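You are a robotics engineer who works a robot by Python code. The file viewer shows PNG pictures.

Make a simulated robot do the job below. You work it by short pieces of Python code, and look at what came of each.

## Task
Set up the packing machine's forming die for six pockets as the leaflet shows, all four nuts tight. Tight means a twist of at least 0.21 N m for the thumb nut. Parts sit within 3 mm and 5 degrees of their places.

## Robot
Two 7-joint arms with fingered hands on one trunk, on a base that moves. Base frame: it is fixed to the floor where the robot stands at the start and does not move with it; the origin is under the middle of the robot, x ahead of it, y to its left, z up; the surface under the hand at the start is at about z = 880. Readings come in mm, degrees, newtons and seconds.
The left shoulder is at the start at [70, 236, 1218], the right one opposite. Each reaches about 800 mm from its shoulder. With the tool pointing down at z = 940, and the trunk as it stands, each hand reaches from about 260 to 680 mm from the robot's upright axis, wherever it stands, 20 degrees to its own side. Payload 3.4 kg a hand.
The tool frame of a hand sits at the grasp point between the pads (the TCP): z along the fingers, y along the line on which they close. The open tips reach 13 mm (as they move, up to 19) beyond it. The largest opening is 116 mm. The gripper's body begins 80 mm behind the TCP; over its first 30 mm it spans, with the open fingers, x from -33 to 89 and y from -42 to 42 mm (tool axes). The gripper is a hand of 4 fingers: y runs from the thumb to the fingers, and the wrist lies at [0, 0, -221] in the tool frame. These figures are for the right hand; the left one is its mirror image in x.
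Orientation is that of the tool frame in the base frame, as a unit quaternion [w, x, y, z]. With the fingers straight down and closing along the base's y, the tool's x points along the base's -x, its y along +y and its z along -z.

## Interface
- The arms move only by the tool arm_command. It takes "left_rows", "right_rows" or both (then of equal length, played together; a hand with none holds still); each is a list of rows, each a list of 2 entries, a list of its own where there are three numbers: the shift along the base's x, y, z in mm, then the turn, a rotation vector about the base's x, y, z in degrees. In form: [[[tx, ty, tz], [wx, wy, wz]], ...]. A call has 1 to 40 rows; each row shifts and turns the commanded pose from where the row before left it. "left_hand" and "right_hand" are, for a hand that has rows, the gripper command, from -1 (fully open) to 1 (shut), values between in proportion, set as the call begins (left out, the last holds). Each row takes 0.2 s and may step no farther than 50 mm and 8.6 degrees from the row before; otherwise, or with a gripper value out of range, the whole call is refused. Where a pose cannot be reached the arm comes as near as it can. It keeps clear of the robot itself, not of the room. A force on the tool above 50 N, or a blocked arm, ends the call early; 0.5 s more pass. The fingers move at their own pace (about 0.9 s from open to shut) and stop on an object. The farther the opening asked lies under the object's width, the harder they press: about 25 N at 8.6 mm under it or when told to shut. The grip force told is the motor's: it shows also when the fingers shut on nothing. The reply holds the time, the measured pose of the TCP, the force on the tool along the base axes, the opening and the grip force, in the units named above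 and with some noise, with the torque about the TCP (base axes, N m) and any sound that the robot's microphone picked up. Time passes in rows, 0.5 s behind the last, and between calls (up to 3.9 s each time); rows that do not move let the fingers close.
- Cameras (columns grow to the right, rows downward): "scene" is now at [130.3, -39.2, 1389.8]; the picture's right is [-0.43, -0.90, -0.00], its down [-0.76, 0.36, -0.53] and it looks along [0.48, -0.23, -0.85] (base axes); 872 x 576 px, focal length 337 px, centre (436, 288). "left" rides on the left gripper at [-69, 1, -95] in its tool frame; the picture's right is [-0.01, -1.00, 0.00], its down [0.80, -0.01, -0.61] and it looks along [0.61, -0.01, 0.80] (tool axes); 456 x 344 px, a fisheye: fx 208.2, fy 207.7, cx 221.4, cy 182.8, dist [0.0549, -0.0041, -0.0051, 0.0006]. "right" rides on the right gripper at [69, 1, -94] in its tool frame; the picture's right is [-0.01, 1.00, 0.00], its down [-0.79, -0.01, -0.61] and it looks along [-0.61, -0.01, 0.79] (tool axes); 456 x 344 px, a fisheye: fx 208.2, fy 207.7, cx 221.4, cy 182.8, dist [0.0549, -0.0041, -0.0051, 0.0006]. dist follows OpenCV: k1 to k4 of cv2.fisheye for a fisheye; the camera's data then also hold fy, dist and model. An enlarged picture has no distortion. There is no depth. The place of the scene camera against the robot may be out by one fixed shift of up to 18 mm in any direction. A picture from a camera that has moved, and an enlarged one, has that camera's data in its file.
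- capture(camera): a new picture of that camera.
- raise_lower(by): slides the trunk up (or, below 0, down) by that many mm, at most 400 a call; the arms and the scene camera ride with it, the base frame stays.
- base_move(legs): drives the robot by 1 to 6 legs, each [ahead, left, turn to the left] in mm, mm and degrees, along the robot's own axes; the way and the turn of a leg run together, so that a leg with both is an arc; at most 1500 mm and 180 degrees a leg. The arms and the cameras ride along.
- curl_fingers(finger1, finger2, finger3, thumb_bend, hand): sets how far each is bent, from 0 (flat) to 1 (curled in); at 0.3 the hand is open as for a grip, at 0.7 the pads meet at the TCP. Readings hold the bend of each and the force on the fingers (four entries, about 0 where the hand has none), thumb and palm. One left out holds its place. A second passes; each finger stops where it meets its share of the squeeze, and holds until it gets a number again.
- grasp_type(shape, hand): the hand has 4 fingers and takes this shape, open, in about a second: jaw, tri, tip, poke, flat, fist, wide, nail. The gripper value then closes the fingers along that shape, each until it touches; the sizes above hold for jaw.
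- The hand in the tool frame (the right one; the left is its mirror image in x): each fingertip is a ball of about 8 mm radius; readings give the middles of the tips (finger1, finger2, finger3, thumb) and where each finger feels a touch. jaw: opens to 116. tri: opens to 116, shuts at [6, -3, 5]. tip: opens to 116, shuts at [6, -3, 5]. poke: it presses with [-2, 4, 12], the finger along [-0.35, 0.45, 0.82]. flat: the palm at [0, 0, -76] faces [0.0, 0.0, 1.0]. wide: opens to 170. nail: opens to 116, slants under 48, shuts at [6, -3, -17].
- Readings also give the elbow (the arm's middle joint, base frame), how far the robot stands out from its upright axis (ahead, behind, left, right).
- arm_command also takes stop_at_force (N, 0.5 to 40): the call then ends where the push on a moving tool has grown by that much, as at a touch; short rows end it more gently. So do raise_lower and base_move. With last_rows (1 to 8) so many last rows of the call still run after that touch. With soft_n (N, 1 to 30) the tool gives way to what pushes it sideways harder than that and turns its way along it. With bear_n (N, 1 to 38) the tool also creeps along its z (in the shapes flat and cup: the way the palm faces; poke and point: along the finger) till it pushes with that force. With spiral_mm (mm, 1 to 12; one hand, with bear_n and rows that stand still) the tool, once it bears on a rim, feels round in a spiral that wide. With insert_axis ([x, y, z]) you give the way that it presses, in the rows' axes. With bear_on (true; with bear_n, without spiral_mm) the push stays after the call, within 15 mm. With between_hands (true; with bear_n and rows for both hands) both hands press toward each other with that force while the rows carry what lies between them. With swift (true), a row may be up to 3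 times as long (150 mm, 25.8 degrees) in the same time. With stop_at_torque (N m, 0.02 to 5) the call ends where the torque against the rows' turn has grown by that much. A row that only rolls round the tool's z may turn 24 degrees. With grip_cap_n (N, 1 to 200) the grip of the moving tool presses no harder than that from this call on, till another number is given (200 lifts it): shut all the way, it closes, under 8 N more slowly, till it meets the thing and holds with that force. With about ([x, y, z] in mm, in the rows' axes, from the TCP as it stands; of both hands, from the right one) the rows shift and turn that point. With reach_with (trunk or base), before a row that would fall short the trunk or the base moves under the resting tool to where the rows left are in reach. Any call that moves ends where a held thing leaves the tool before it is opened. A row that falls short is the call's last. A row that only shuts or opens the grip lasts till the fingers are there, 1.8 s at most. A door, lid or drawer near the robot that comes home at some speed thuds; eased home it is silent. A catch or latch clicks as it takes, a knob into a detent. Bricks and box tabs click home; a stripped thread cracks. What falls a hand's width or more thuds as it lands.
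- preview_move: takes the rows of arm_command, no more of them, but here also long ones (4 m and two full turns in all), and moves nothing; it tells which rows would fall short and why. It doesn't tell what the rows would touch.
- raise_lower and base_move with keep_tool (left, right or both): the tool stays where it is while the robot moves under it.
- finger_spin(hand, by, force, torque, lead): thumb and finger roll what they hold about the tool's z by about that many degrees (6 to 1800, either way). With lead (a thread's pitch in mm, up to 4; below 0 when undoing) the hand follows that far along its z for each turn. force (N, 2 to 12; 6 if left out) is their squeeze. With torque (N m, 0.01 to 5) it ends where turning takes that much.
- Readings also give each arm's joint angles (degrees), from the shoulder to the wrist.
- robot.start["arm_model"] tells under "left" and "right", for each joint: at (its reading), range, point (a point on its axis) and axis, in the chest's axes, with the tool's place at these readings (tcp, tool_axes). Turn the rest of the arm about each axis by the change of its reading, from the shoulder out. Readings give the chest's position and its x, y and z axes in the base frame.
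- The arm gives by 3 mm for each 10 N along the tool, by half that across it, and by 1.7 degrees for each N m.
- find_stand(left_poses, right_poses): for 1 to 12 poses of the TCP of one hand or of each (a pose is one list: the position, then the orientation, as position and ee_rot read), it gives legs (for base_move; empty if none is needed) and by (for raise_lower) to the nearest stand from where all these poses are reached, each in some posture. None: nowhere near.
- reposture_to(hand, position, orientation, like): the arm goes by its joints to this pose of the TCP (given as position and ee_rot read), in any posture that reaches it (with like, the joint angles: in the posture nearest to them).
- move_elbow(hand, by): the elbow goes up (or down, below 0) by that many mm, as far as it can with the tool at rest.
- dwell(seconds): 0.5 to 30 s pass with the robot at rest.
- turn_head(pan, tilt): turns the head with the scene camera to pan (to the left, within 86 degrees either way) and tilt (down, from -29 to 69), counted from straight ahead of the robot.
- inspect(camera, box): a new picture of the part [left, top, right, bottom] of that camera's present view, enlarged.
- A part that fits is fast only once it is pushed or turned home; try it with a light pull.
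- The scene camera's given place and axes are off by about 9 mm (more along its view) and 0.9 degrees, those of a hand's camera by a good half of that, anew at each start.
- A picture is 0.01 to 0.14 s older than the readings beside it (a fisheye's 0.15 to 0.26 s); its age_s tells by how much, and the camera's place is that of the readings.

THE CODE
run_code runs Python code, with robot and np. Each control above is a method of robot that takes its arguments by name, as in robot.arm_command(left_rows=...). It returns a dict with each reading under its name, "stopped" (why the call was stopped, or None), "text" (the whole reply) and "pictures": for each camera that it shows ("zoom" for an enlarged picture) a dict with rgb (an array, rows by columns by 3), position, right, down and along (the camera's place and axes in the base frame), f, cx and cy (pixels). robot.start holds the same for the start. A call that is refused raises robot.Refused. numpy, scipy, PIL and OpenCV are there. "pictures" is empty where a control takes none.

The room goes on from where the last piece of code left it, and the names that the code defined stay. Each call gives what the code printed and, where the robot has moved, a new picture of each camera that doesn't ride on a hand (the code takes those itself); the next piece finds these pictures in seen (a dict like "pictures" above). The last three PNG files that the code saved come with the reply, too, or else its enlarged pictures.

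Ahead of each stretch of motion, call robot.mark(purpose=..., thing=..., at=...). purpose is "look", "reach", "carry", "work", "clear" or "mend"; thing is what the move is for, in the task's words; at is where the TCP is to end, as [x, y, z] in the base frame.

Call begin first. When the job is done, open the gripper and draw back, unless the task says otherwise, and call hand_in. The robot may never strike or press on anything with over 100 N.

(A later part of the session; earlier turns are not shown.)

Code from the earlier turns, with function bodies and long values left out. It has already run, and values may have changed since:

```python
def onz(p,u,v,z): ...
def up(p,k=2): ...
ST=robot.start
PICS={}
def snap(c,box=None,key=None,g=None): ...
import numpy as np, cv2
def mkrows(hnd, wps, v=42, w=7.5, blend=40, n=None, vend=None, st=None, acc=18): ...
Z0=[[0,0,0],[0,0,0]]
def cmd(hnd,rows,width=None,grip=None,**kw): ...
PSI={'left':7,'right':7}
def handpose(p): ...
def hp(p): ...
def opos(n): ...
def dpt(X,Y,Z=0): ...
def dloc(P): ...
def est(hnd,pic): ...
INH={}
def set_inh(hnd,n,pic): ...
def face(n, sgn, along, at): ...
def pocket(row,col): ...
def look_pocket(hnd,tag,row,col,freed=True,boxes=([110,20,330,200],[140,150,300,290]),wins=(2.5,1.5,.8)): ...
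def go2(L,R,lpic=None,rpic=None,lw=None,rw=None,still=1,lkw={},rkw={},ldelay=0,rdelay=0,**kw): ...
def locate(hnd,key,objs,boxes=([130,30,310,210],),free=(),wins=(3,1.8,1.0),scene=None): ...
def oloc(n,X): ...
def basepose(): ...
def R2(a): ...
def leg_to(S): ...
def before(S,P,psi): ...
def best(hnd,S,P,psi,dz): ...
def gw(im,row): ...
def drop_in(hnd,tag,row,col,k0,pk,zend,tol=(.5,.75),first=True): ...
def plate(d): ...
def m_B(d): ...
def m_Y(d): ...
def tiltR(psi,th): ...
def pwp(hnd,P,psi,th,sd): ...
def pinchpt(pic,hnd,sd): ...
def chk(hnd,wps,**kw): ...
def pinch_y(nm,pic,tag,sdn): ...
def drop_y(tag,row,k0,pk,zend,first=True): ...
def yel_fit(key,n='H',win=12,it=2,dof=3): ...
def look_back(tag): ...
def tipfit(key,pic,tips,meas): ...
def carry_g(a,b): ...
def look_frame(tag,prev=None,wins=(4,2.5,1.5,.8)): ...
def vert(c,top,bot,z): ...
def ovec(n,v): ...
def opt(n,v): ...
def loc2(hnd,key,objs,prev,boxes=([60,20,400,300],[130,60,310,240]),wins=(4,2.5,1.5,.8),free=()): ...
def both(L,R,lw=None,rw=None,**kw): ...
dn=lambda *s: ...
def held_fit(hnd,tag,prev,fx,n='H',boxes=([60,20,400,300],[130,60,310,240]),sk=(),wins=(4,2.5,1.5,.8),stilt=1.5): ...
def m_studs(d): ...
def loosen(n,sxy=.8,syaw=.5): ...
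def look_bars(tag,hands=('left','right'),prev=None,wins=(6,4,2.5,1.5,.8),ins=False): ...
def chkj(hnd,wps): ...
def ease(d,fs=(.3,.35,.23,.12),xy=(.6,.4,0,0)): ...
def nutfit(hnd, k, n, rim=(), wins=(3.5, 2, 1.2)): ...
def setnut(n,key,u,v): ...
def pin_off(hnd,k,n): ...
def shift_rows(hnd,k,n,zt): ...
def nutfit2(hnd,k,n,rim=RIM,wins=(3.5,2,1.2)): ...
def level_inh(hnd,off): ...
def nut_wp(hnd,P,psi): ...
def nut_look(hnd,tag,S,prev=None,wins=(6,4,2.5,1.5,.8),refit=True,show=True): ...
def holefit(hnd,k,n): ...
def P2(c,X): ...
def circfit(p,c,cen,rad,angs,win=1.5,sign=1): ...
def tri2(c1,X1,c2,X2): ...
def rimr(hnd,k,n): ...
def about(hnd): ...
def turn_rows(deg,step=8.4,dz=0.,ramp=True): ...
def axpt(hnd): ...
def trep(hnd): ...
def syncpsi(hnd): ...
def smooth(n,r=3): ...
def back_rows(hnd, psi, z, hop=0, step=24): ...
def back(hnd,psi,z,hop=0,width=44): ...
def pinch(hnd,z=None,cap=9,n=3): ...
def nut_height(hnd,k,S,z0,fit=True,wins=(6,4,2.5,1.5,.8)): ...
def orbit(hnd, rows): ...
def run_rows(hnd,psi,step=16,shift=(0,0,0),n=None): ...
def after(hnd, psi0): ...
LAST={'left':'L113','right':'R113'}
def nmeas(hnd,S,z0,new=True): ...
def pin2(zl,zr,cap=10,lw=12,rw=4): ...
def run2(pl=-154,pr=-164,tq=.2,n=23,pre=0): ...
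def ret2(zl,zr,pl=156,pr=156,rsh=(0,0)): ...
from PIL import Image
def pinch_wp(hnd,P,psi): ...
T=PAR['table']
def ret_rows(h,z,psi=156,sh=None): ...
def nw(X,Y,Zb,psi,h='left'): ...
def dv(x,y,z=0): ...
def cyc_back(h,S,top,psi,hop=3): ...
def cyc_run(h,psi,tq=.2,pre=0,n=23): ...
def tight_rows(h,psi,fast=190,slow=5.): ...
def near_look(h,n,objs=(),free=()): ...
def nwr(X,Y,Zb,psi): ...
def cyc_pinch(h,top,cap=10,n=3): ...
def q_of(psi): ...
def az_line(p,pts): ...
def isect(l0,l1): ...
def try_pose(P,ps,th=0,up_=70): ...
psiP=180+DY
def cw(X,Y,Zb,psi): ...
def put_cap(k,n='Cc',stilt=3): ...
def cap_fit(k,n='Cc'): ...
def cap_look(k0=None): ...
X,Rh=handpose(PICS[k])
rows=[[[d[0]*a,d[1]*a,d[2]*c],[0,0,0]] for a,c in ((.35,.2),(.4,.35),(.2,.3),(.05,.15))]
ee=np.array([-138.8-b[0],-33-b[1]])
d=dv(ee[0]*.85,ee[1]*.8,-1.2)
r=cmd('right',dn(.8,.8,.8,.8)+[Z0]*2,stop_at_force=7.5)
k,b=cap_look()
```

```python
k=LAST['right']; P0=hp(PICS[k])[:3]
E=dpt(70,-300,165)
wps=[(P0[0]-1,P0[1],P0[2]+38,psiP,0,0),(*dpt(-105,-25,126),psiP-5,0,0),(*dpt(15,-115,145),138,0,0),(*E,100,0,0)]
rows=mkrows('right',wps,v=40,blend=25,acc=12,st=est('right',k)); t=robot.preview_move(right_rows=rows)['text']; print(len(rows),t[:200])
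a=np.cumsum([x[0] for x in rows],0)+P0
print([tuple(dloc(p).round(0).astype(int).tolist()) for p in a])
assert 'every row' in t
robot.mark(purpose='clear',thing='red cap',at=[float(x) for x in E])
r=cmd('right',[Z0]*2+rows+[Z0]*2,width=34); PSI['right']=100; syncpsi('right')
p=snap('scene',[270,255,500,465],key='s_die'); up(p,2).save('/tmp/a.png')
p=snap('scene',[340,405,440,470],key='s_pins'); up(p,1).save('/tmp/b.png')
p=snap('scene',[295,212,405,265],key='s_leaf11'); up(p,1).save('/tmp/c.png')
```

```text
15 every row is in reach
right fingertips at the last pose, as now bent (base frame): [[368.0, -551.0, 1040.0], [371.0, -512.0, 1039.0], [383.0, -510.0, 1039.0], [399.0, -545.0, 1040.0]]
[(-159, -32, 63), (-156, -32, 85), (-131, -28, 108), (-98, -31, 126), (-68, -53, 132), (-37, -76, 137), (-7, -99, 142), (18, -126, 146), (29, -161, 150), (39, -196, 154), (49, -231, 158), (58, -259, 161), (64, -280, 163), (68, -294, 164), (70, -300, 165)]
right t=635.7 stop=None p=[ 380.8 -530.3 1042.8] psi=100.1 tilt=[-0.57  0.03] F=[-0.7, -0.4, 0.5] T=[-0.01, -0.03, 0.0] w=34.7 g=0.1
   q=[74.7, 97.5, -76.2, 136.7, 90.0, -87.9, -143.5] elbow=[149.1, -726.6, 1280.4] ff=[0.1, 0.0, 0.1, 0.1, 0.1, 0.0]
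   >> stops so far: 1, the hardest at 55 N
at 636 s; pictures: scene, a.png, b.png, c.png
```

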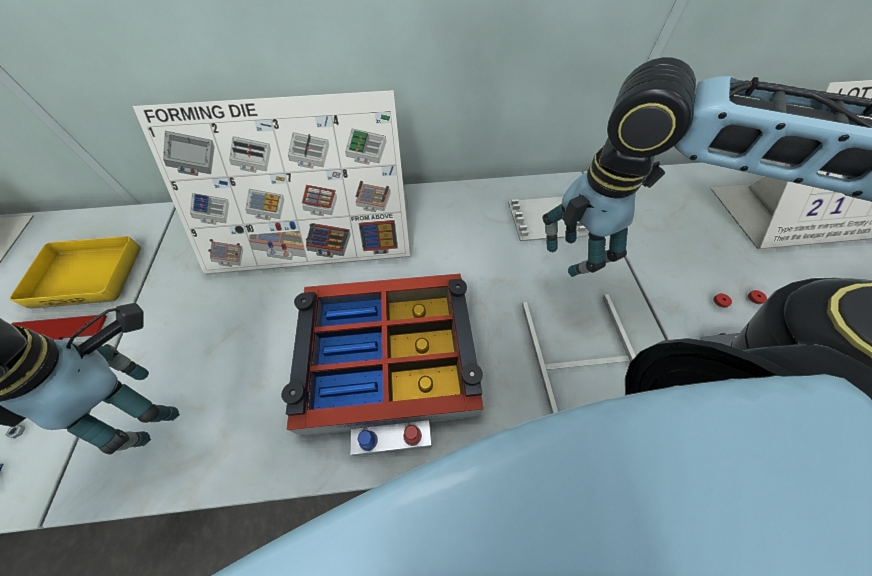

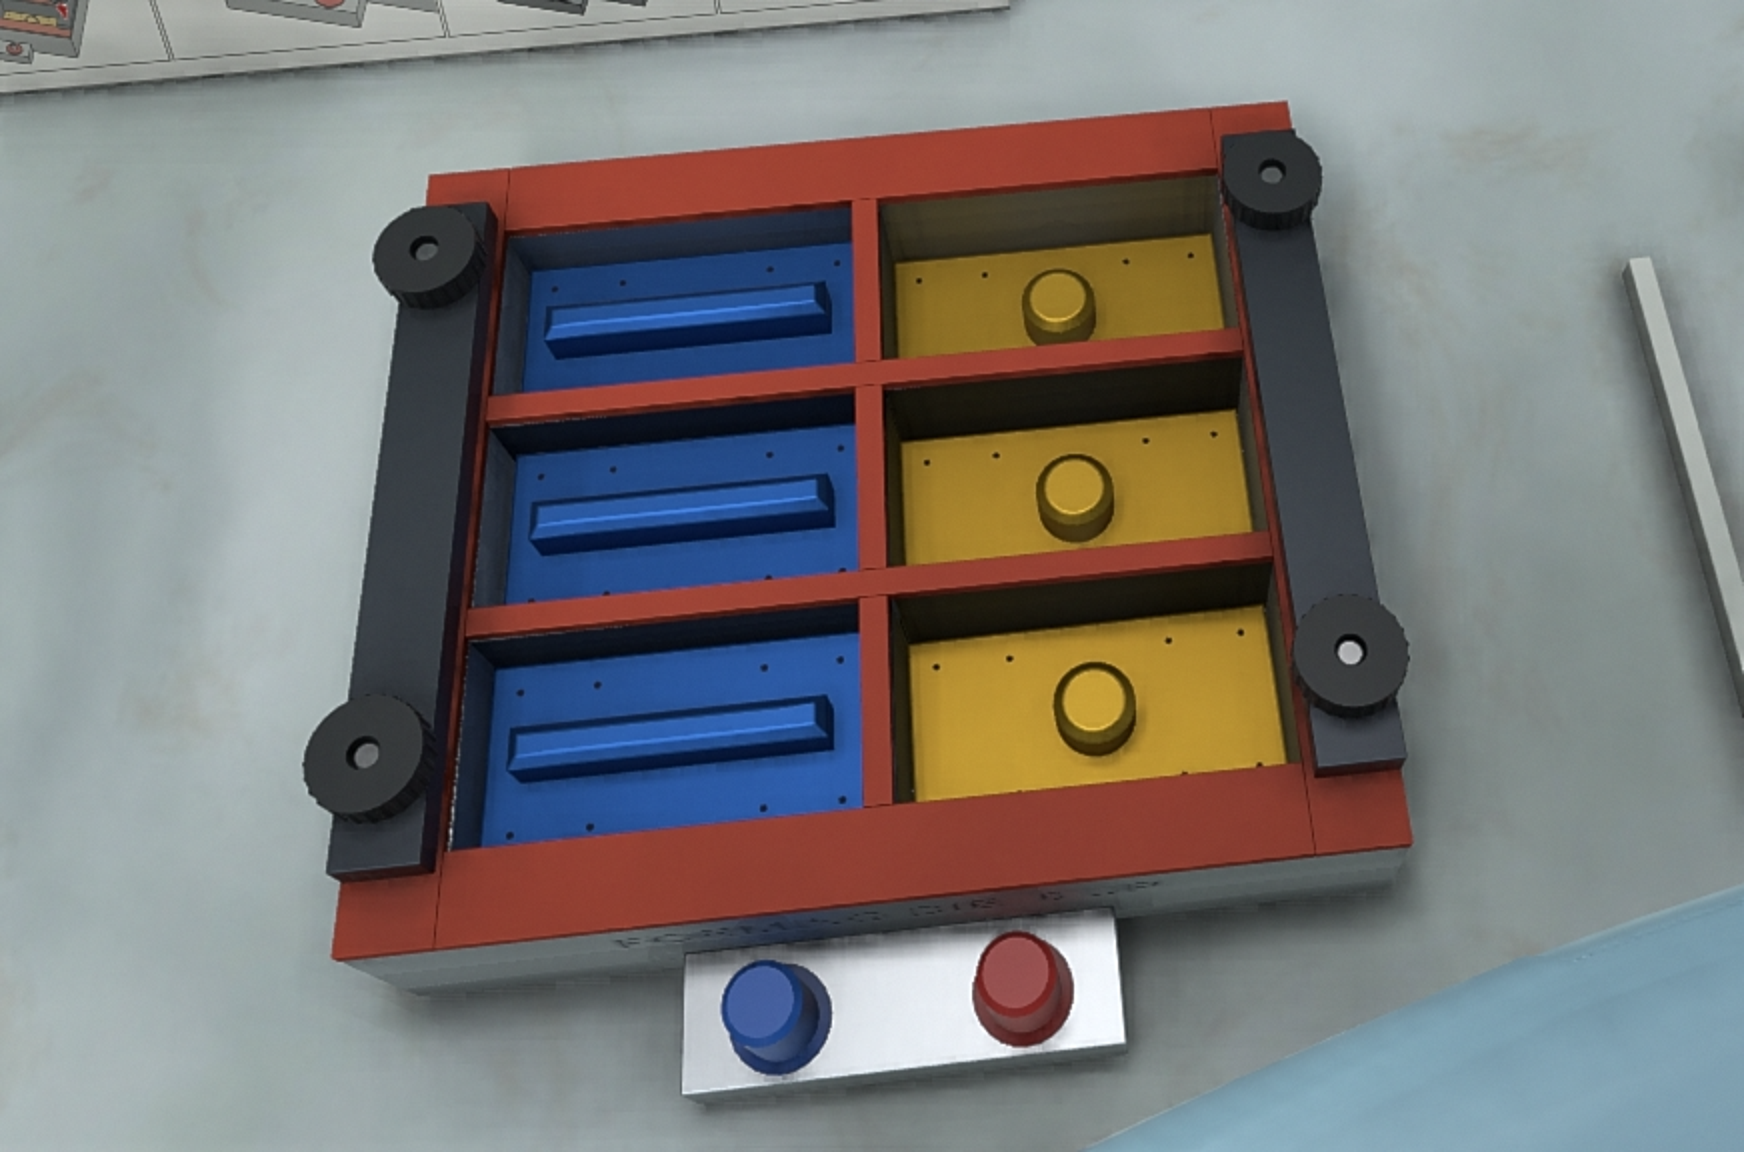

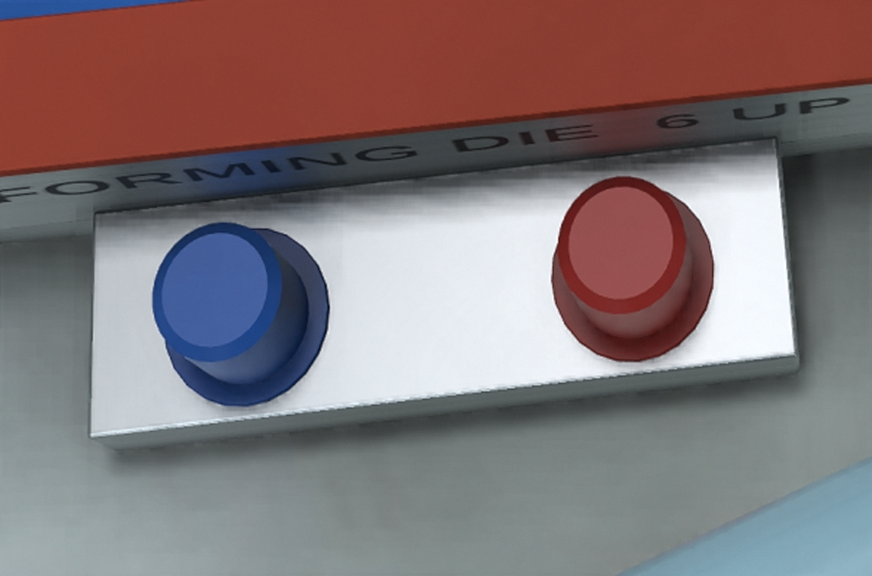

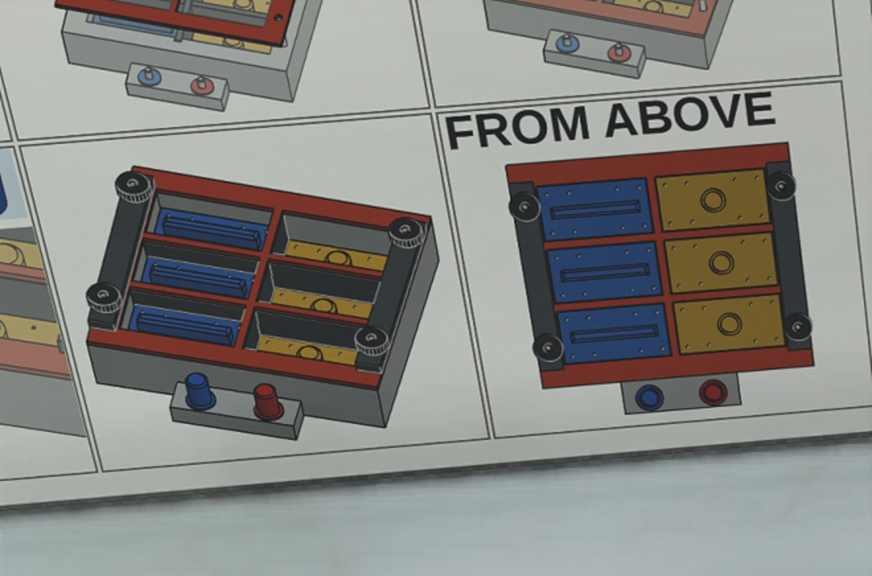

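```python
ims=[]
for u,v in ((305,301),(458,288),(293,394),(472,375)):
    p=snap('scene',[u-24,v-18,u+24,v+18]); ims.append(Image.fromarray(p['rgb']).resize((768,507)))
im=Image.new('RGB',(1536,1014))
for i,x in enumerate(ims): im.paste(x,((i%2)*768,(i//2)*507))
im.save('/tmp/a.png')
p=snap('scene',key='Send'); Image.fromarray(np.vstack([PICS['S1']['rgb'],p['rgb']])).resize((1308,1728)).save('/tmp/b.png')
for name,pt in (('leaflet corner',(410,257)),('H end',(526,303)),('rack corner',(520,240))): print(name,dloc(onz(p,*pt,T)).round(0))
print(ST['left_width'],ST['right_width'])
```

```text
leaflet corner [228. -68.   0.]
H end [  90. -280.    0.]
rack corner [ 245. -308.    0.]
60.3 34.7
at 636 s; pictures: a.png, b.png
```

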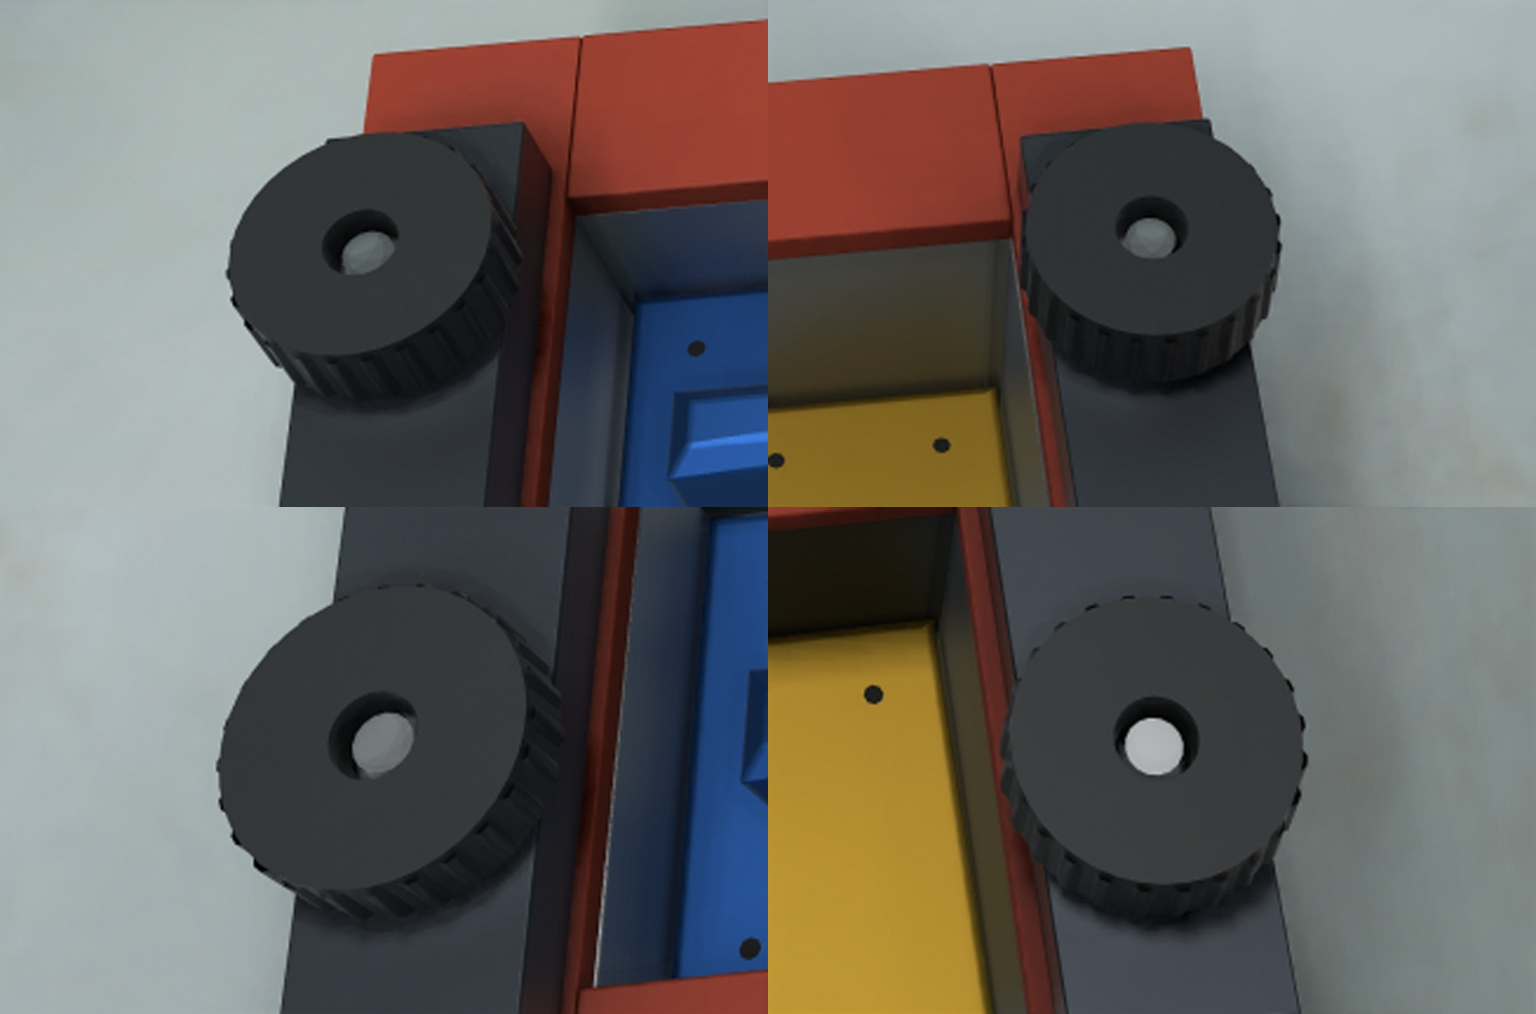

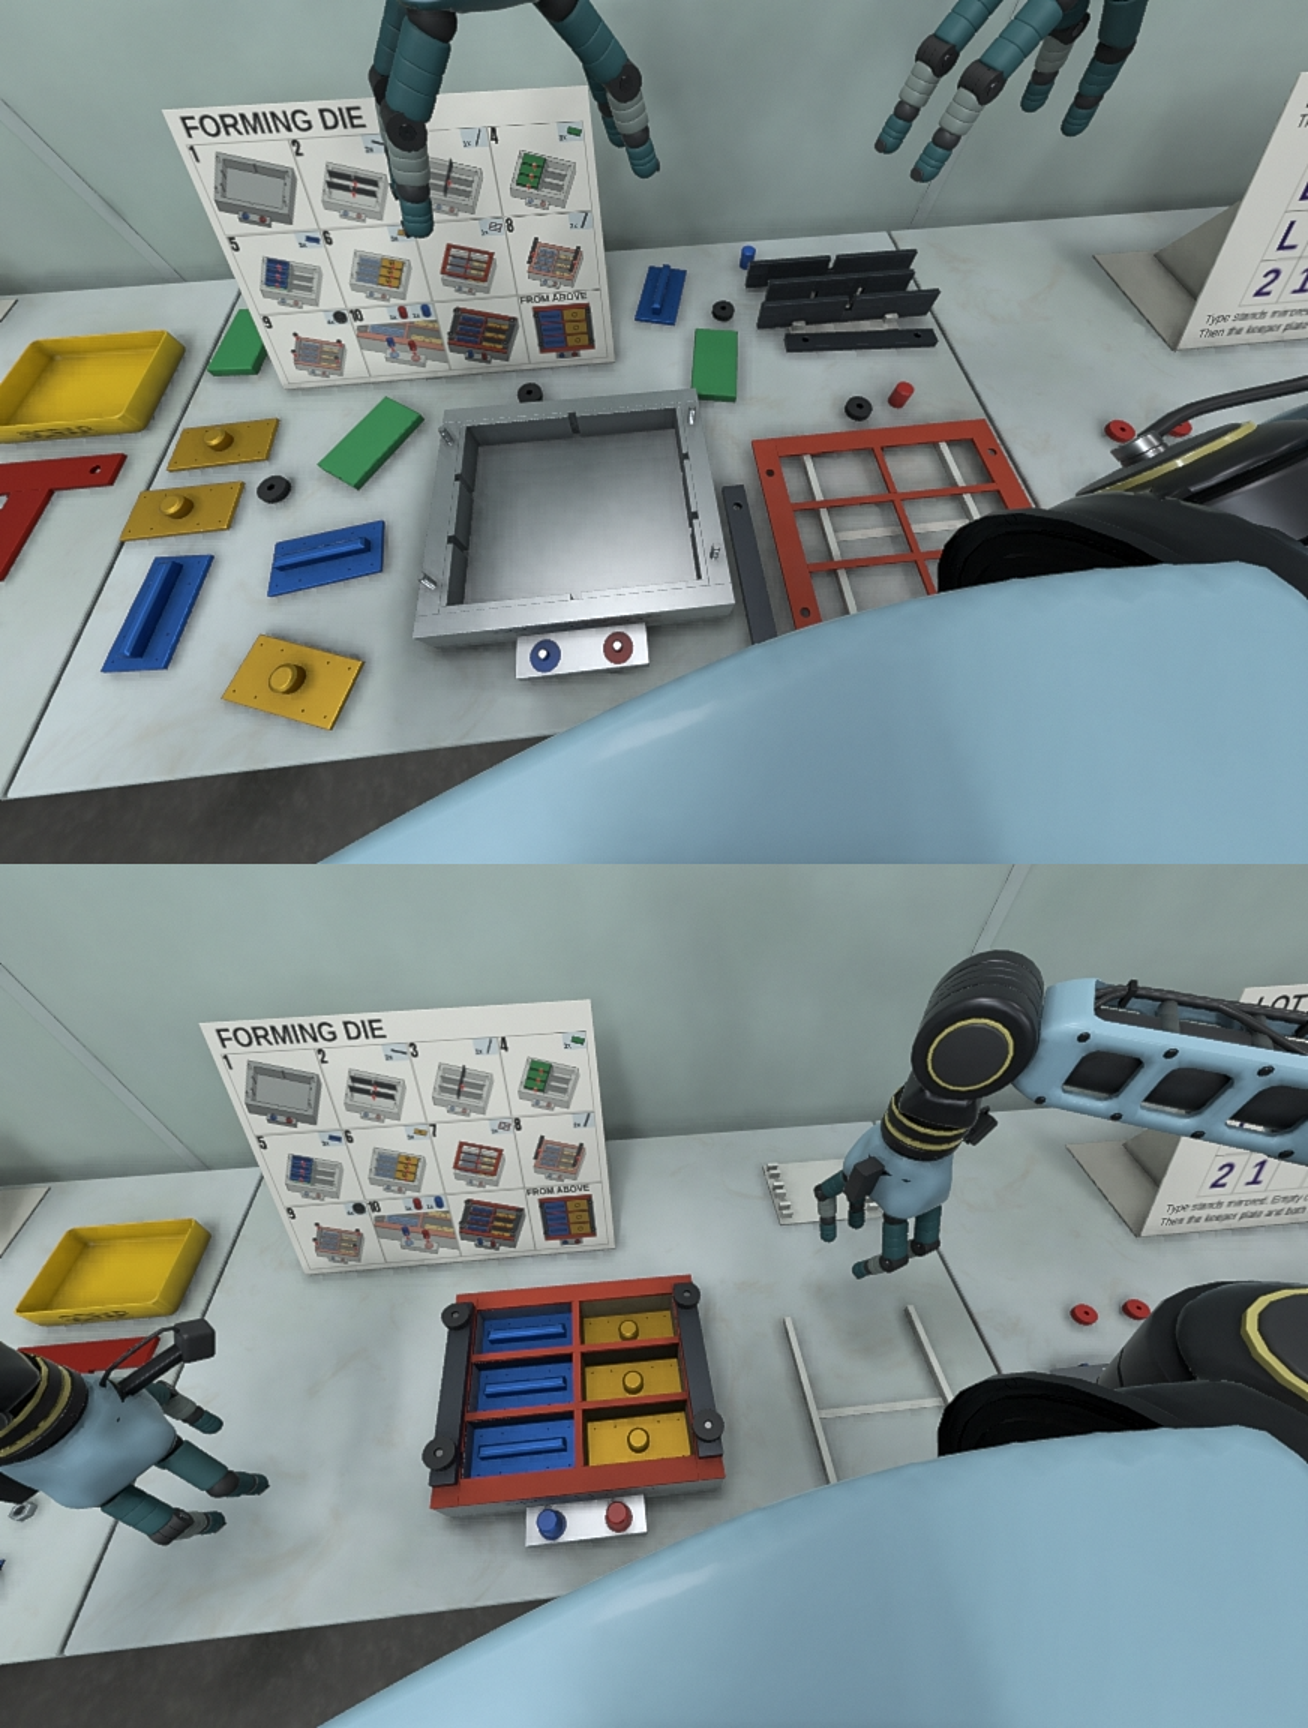

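Request:
hand_in()

```text
Handed in.
```

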